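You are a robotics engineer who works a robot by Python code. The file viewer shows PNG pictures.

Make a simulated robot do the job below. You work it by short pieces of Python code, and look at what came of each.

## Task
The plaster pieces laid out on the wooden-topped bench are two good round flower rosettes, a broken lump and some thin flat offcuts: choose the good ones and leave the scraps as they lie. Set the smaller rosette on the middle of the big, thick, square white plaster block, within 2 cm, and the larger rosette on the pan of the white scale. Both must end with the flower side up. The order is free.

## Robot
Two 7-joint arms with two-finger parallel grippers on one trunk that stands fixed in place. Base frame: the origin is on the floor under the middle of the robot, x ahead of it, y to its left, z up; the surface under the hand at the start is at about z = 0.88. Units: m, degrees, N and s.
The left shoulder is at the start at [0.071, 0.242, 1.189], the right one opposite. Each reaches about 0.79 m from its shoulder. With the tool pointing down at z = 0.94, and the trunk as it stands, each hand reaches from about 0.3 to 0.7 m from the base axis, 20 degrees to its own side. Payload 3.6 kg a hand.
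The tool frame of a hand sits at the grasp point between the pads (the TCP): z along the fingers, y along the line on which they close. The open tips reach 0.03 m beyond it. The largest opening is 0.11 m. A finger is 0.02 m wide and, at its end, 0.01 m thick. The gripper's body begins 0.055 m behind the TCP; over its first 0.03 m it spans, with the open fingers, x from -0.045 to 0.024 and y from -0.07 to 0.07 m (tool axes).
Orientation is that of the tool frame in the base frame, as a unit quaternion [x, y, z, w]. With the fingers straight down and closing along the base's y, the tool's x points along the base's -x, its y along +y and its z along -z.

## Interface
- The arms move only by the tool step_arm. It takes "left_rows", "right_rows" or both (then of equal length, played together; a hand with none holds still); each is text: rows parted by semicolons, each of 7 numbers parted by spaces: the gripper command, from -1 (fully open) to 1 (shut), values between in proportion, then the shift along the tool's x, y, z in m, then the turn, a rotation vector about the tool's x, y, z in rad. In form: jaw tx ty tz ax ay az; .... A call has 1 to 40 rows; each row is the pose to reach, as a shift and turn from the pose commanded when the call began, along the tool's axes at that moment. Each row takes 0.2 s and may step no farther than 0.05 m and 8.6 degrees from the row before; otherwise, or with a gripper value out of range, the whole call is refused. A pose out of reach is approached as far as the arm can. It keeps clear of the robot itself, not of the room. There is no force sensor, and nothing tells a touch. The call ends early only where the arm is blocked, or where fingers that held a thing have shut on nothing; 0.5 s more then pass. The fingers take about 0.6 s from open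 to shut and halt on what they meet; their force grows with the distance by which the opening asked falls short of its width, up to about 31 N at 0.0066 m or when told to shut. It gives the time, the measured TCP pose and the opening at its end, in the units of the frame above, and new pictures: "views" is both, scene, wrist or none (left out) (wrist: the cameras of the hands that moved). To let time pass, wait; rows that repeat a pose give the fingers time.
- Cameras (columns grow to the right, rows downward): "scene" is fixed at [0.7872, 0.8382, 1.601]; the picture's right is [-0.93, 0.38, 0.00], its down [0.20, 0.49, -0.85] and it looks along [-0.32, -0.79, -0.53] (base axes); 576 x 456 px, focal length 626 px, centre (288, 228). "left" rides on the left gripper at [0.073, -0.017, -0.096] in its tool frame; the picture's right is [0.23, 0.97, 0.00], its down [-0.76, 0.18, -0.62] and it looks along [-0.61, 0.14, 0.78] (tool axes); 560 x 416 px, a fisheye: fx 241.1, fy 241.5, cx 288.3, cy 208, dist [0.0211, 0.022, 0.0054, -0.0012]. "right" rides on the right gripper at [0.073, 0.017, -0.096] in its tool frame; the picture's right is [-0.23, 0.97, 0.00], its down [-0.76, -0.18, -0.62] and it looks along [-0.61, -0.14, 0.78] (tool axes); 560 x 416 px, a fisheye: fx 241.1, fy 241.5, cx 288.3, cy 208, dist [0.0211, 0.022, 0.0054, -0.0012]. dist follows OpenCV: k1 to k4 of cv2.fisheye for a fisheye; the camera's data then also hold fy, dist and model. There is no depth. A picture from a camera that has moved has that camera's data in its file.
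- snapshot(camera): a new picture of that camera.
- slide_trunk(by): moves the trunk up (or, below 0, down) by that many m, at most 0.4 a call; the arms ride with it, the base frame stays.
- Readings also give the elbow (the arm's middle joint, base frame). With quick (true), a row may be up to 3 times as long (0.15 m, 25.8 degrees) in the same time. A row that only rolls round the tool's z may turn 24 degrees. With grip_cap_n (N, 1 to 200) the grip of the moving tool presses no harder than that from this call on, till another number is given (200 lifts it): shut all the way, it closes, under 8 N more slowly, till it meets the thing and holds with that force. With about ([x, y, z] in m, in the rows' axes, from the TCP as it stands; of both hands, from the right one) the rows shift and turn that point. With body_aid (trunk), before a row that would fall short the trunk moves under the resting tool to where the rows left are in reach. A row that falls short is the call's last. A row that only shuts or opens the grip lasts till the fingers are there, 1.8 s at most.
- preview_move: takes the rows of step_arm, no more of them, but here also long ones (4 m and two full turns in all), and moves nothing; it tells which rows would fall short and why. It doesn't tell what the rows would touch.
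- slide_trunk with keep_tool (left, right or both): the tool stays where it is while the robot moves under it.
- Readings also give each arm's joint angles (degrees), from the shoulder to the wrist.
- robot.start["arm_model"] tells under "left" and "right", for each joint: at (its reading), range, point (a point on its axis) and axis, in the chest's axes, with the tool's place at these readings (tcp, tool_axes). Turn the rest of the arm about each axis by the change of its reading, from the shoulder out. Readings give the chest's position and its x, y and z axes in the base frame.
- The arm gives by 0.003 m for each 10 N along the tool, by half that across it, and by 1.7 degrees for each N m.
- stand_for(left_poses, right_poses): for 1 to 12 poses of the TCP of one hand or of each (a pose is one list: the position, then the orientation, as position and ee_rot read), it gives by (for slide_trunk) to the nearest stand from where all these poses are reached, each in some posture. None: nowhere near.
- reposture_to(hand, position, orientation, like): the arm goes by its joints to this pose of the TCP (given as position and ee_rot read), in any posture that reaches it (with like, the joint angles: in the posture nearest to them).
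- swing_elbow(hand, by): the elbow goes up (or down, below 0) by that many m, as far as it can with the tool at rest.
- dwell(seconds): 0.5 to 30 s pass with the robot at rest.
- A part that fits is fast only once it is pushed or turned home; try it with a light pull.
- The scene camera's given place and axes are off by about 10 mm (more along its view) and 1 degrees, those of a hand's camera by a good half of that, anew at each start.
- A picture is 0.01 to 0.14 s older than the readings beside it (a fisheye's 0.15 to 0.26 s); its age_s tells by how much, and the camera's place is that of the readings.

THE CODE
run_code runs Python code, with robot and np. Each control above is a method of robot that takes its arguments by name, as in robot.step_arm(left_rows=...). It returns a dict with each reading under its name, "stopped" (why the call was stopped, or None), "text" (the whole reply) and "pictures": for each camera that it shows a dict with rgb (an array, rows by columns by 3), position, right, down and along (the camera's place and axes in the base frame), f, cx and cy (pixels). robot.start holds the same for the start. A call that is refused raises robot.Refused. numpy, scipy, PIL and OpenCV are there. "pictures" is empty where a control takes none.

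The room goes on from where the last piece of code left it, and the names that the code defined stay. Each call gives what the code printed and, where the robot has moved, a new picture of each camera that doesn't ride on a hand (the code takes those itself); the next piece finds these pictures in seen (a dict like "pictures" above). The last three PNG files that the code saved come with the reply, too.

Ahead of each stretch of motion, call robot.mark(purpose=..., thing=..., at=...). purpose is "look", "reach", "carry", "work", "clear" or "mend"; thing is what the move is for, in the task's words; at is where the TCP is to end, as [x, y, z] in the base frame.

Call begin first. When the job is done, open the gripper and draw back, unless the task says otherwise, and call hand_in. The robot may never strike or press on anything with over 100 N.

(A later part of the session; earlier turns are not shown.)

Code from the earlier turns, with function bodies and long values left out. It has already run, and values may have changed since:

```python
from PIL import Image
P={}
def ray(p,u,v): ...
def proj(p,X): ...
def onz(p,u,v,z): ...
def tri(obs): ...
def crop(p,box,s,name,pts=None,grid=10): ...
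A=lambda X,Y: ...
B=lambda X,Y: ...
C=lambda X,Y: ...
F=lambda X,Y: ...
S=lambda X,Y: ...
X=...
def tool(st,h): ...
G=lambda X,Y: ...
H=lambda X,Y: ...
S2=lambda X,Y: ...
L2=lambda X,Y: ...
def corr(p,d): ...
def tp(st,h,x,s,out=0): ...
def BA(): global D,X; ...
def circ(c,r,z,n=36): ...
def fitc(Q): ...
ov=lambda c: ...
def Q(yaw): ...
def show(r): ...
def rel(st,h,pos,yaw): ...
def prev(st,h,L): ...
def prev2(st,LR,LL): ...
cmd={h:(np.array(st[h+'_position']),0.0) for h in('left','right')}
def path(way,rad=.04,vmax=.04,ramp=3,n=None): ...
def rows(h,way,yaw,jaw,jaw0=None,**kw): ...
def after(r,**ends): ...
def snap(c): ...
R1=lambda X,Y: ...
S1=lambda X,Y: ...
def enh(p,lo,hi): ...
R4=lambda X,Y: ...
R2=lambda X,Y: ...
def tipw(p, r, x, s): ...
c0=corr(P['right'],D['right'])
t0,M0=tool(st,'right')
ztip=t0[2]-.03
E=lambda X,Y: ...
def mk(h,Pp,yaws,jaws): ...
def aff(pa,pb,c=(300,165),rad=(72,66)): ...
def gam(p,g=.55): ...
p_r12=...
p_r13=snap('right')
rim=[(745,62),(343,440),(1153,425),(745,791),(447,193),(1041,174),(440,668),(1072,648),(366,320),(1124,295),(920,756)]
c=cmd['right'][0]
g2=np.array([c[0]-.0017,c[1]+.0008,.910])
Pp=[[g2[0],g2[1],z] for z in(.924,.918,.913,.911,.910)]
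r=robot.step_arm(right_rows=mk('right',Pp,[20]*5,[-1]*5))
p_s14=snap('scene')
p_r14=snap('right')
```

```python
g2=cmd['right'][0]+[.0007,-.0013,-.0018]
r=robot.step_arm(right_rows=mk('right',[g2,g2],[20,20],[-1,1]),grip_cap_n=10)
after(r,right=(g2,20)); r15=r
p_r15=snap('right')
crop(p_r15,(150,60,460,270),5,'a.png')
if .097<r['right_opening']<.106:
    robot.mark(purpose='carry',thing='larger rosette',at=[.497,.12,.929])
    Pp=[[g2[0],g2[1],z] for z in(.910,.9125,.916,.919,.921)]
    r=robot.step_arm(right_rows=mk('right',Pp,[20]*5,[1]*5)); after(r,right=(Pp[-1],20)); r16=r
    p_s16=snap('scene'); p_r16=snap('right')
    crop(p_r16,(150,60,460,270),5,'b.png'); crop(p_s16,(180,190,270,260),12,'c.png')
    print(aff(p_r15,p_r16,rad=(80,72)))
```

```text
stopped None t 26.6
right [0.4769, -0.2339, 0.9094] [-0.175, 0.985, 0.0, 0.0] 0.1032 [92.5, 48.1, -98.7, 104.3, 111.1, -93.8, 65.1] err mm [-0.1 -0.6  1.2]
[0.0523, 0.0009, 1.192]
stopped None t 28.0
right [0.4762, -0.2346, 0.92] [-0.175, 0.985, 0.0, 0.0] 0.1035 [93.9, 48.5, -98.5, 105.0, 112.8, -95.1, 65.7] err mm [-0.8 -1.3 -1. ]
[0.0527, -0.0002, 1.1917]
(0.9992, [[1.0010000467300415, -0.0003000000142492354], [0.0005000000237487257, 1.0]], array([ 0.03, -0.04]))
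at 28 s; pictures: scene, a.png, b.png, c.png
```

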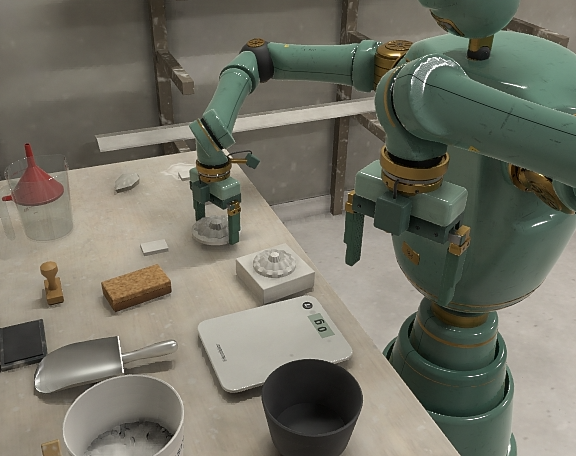

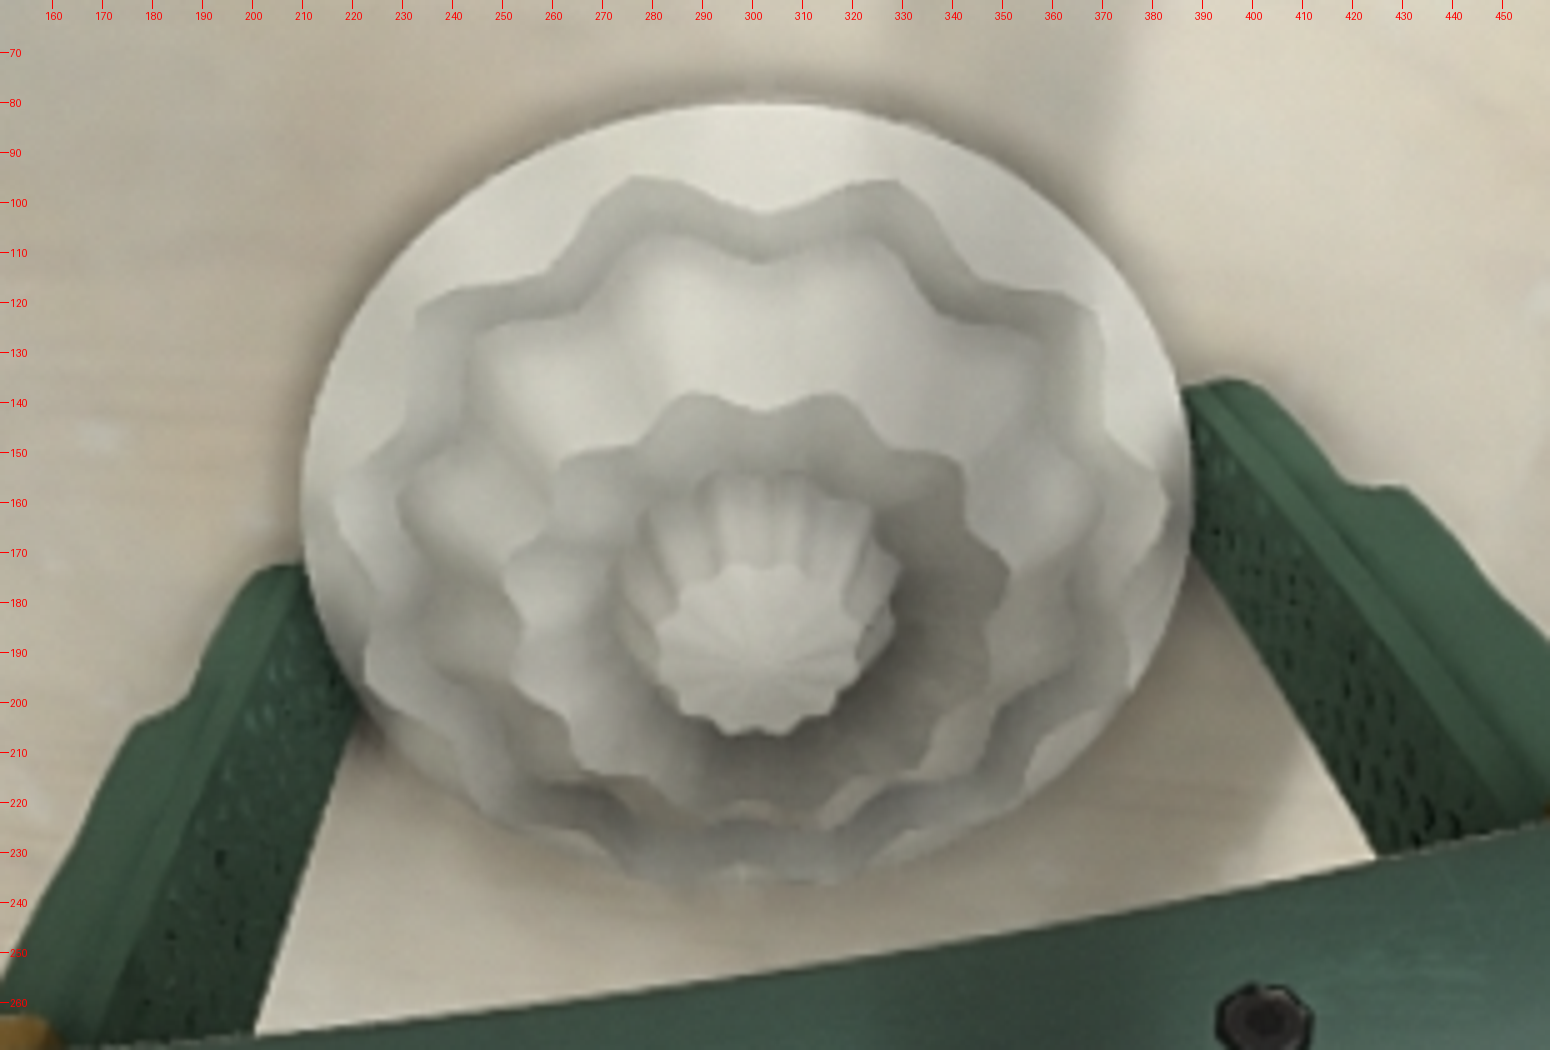

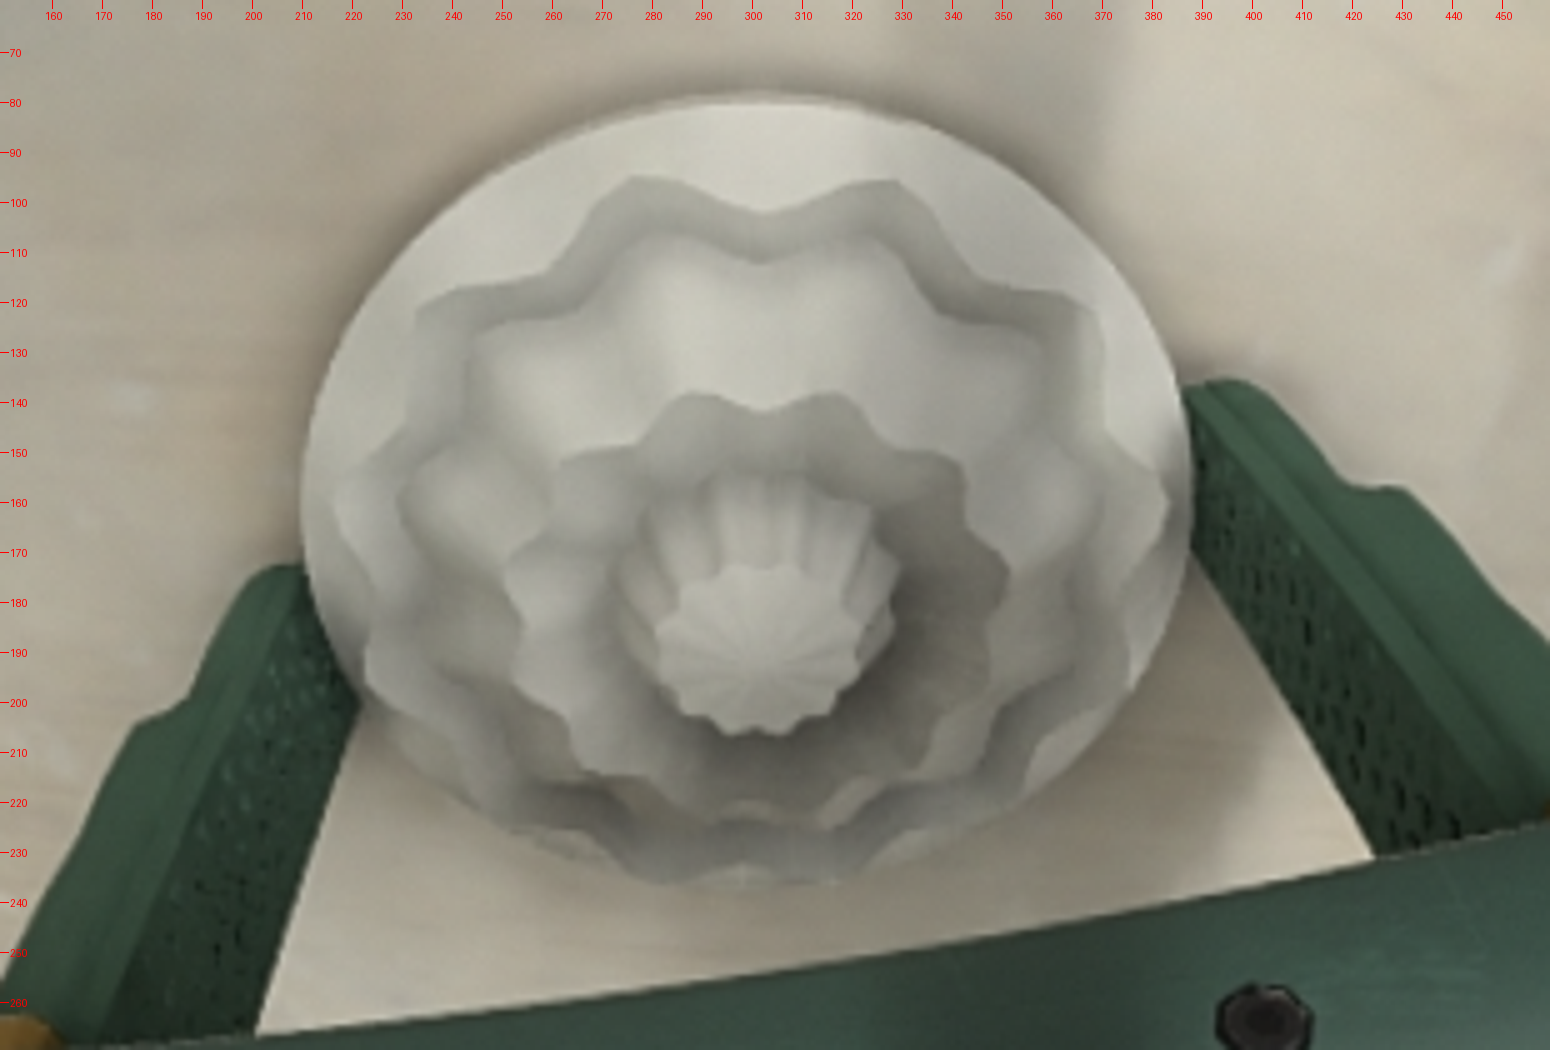

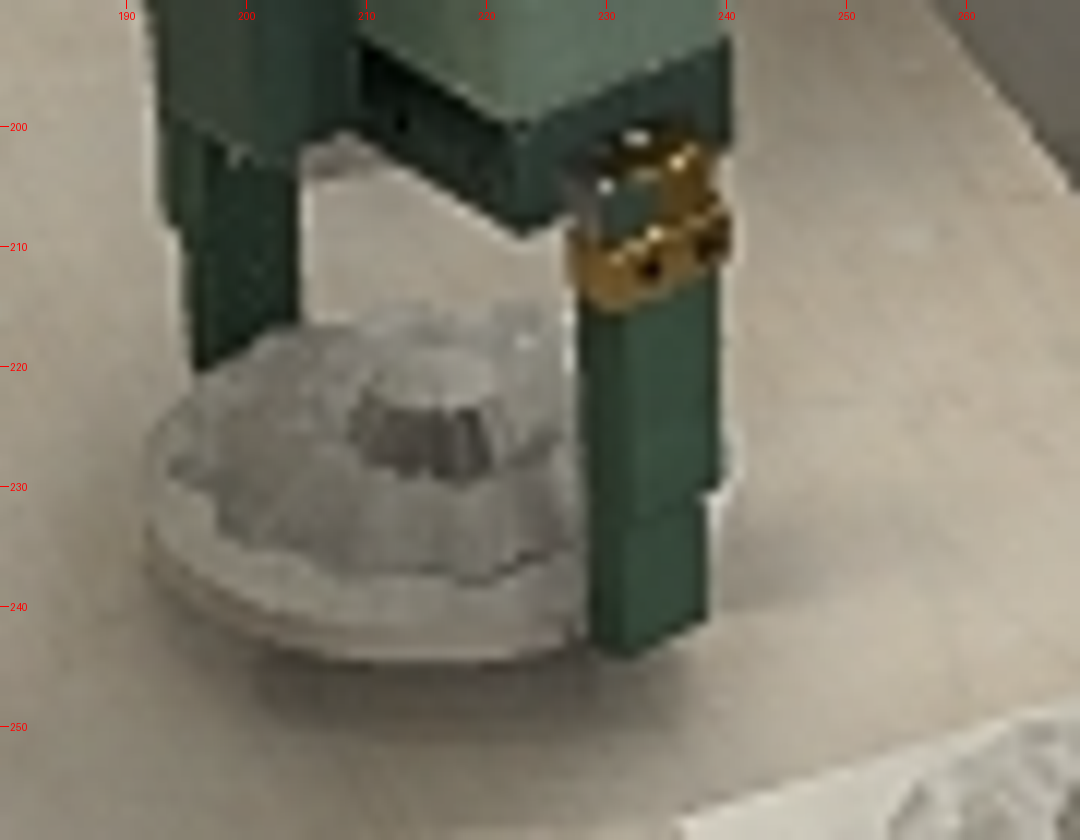

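```python
e=np.array([.497,.120,.9285]); c=cmd['right'][0]
Pp,f=path([c,[c[0],c[1],.968],[.522,-.05,.985],[e[0],e[1],.97],e+[0,0,.005]],rad=.04,vmax=.026,ramp=5)
Pp=np.vstack([Pp[:-1],e+[0,0,.003],e+[0,0,.001],e]); f=np.r_[f[:-1],1,1,1]
rr=mk('right',Pp,20+10*np.minimum(1,f*1.05),[1]*len(Pp))
pv=robot.preview_move(right_rows=rr); show(pv); print(len(Pp))
if 'every row' in pv['text']:
    robot.mark(purpose='carry',thing='larger rosette',at=e.round(4).tolist())
    r=robot.step_arm(right_rows=rr); after(r,right=(e,30)); r17=r
    p_s17=snap('scene'); p_r17=snap('right'); print(p_r17['position'])
    pc=corr(p_r17,D['right'])
    crop(p_r17,(100,0,500,290),4,'a.png',[proj(pc,q) for q in X.values()])
    crop(p_s17,(185,240,365,410),7,'b.png')
```

```text
every row is in reach
24
stopped None t 33.4
right [0.4968, 0.1194, 0.9284] [-0.259, 0.966, 0.0, 0.001] 0.1035 [93.2, -14.6, -97.7, 53.7, 119.9, -98.3, 68.6] err mm [-0.2 -0.6 -0.1]
[0.0526, 0.0002, 1.1918]
[0.4259 0.0984 1.0235]
at 33 s; pictures: scene, a.png, b.png
```

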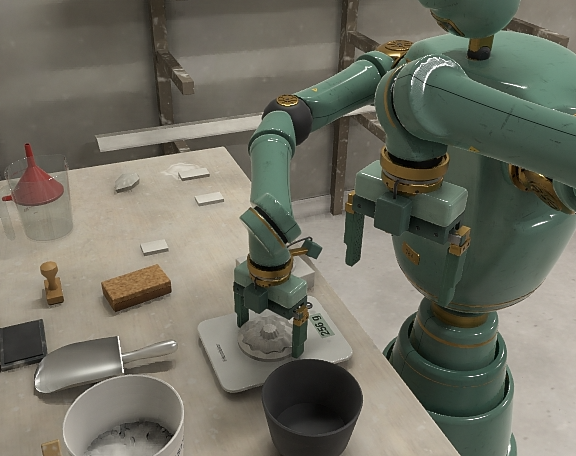

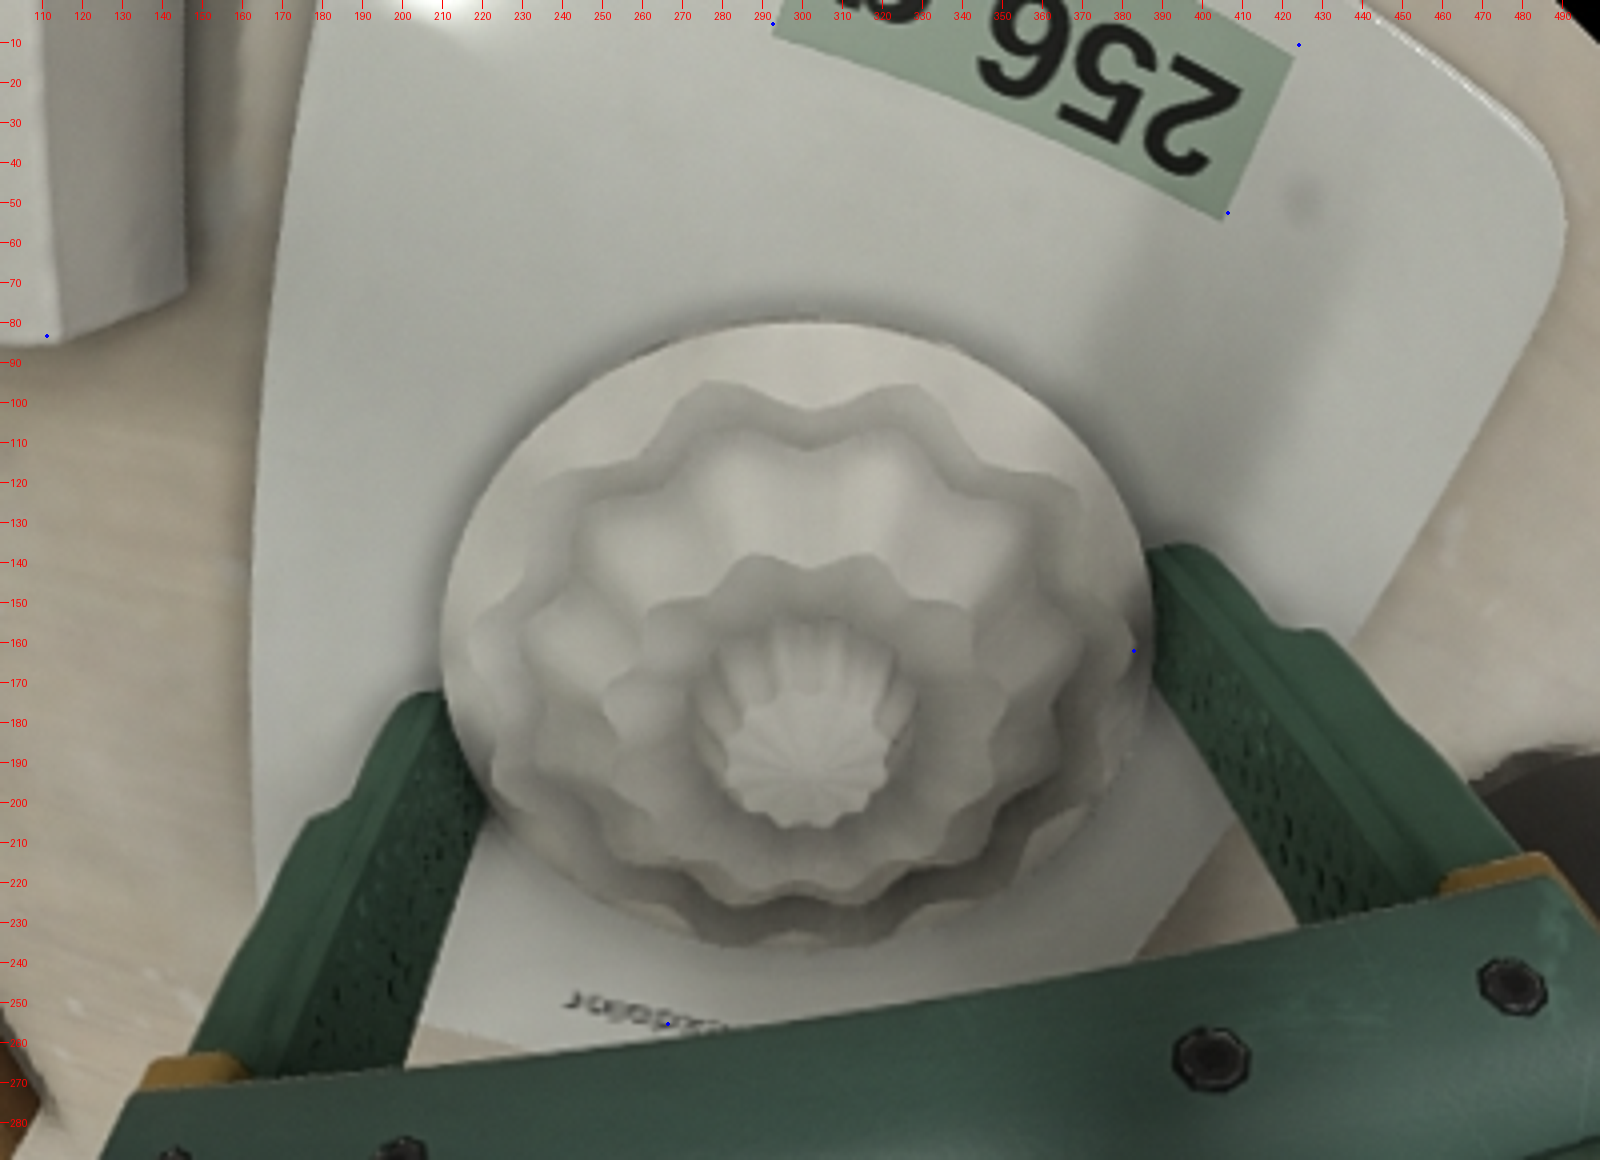

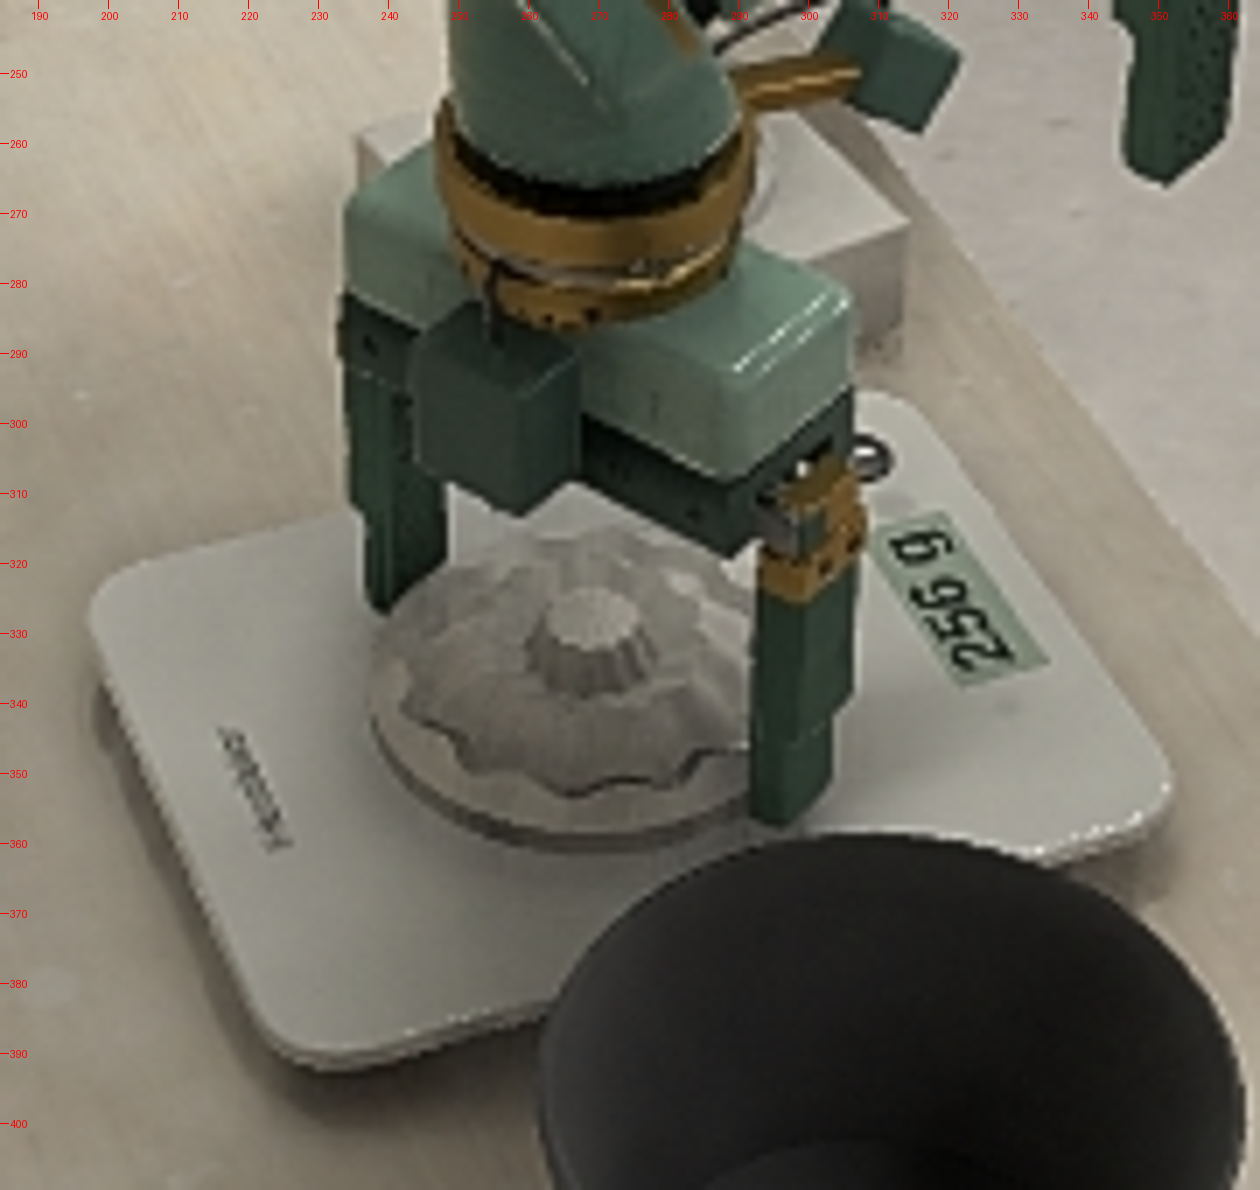

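```python
c=cmd['right'][0]; e=np.array([.45,.03,1.12])
Pp,f=path([c,[c[0],c[1],1.0],e],rad=.04,vmax=.035,ramp=5)
rr=mk('right',Pp,[30]*len(Pp),[-1]*len(Pp))
pv=robot.preview_move(right_rows=rr); show(pv)
if 'every row' in pv['text']:
    robot.mark(purpose='clear',thing='larger rosette',at=e.tolist())
    r=robot.step_arm(right_rows='-1 0 0 0 0 0 0'); after(r,right=(c,30))
    if r['right_opening']>.1075:
        r=robot.step_arm(right_rows=rr); after(r,right=(e,30))
    p_s18=snap('scene'); p_r18=snap('right')
    crop(p_r18,(0,0,560,300),3,'a.png',grid=20)
    crop(p_s18,(90,150,370,410),5,'b.png')
    d=np.abs(p_s18['rgb'].astype(int)-P['scene']['rgb']).clip(0,63)*4
    Image.fromarray(d.astype(np.uint8)).resize((1152,912)).save('c.png')
```

```text
every row is in reach
stopped None t 34.0
right [0.4971, 0.119, 0.9279] [-0.259, 0.966, 0.0, 0.001] 0.11 [93.2, -14.5, -97.7, 53.7, 119.9, -98.4, 68.6] err mm [ 0.1 -1.  -0.6]
[0.0526, 0.0, 1.1918]
stopped None t 36.7
right [0.4496, 0.0321, 1.1198] [-0.259, 0.966, -0.003, 0.0] 0.1103 [117.1, 6.1, -91.5, 85.3, 145.4, -112.7, 86.2] err mm [-0.4  2.1 -0.2]
[0.0526, 0.0001, 1.1917]
at 37 s; pictures: scene, a.png, b.png, c.png
```

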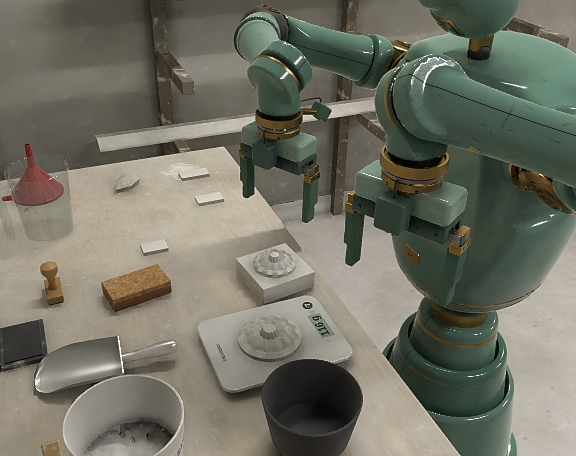

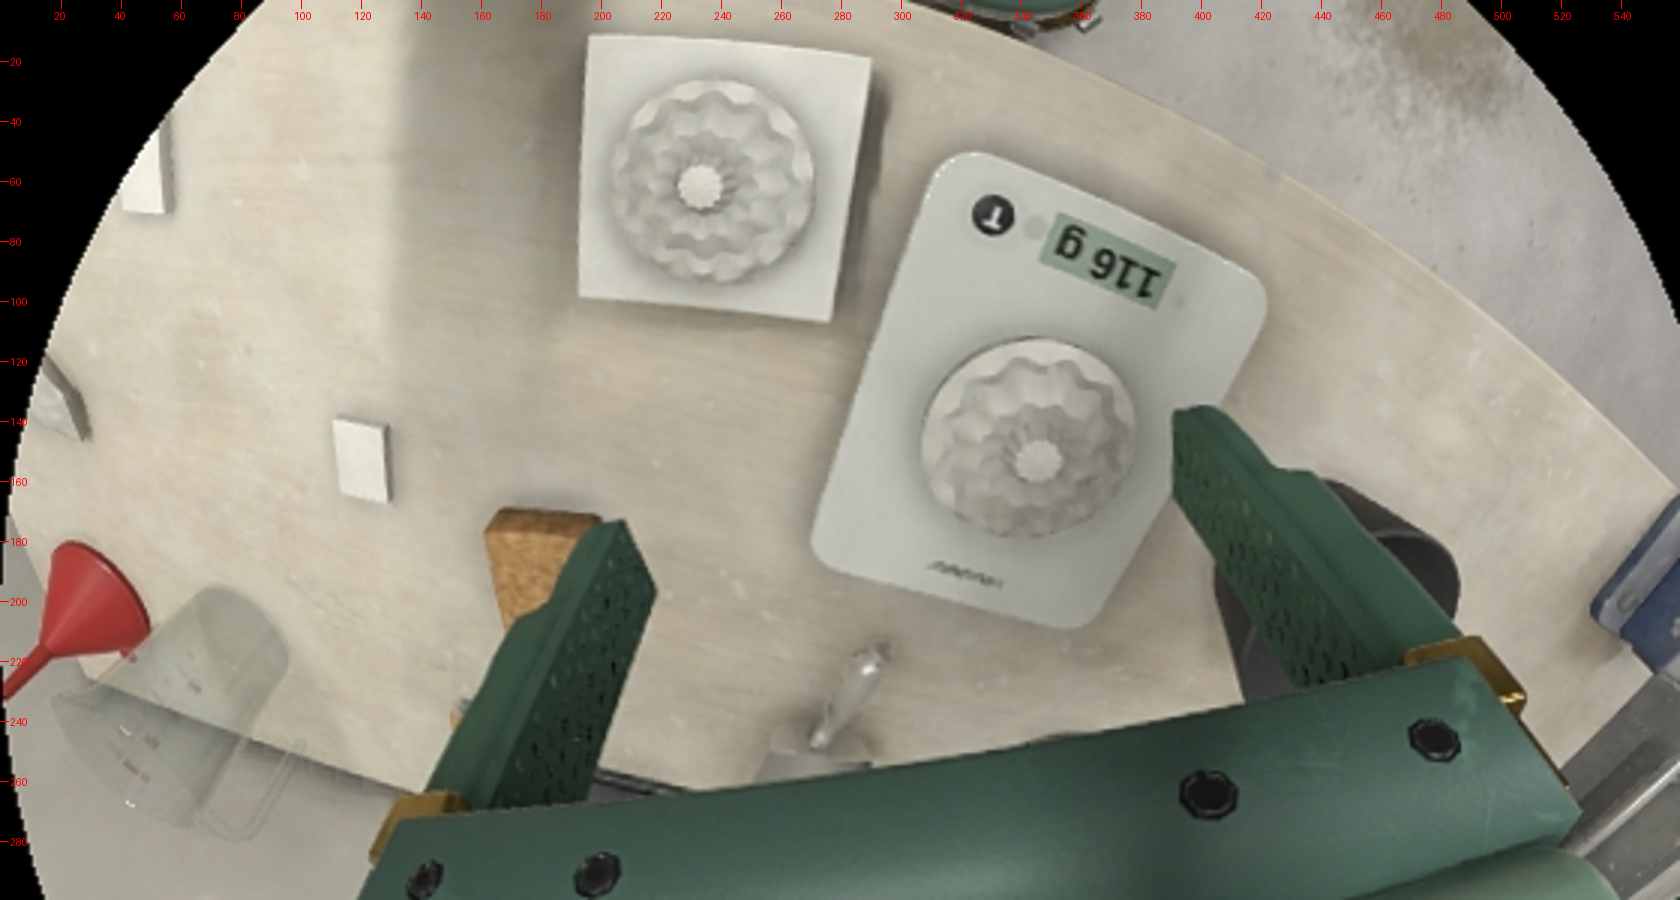

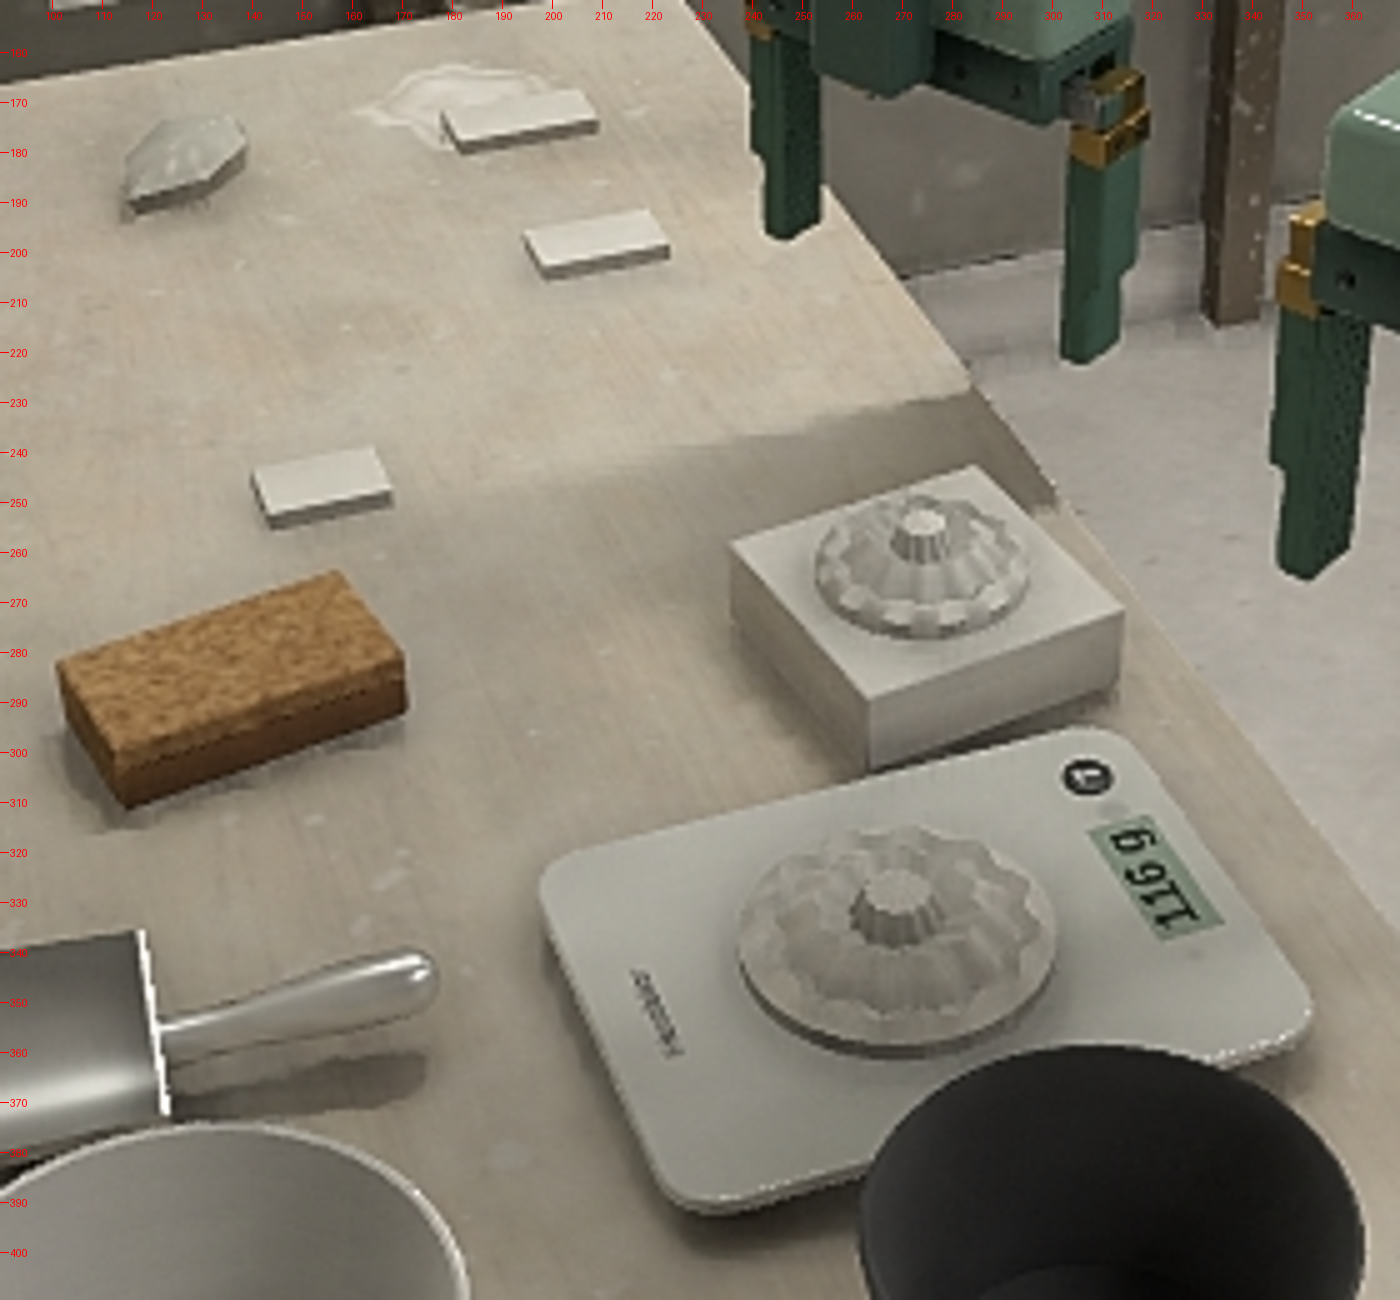

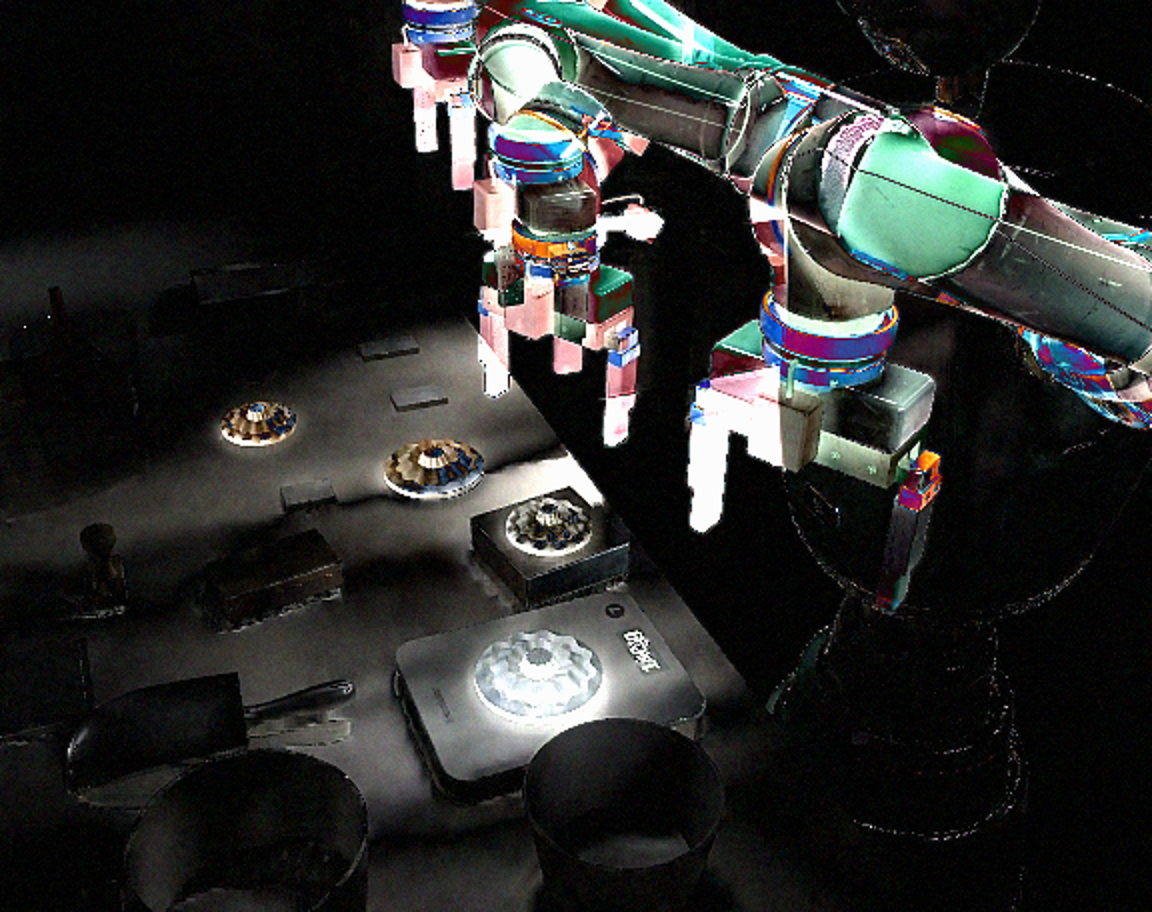

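```python
pc=corr(p_r18,D['right'])
b=np.mean([onz(pc,*S(*q),.914) for q in[(589,34),(872,58),(831,322),(579,296)]],0); k=onz(pc,*S(700,186),.9385)
print(b,k,'offset mm',np.linalg.norm((k-b)[:2])*1000)
```

```text
[ 0.42006202 -0.04860357  0.914     ] [ 0.42135286 -0.04806042  0.9385    ] offset mm 1.4004599670401559
at 37 s; pictures: none, as the robot has not moved
```

Request:
hand_in()

```text
Handed in.
```

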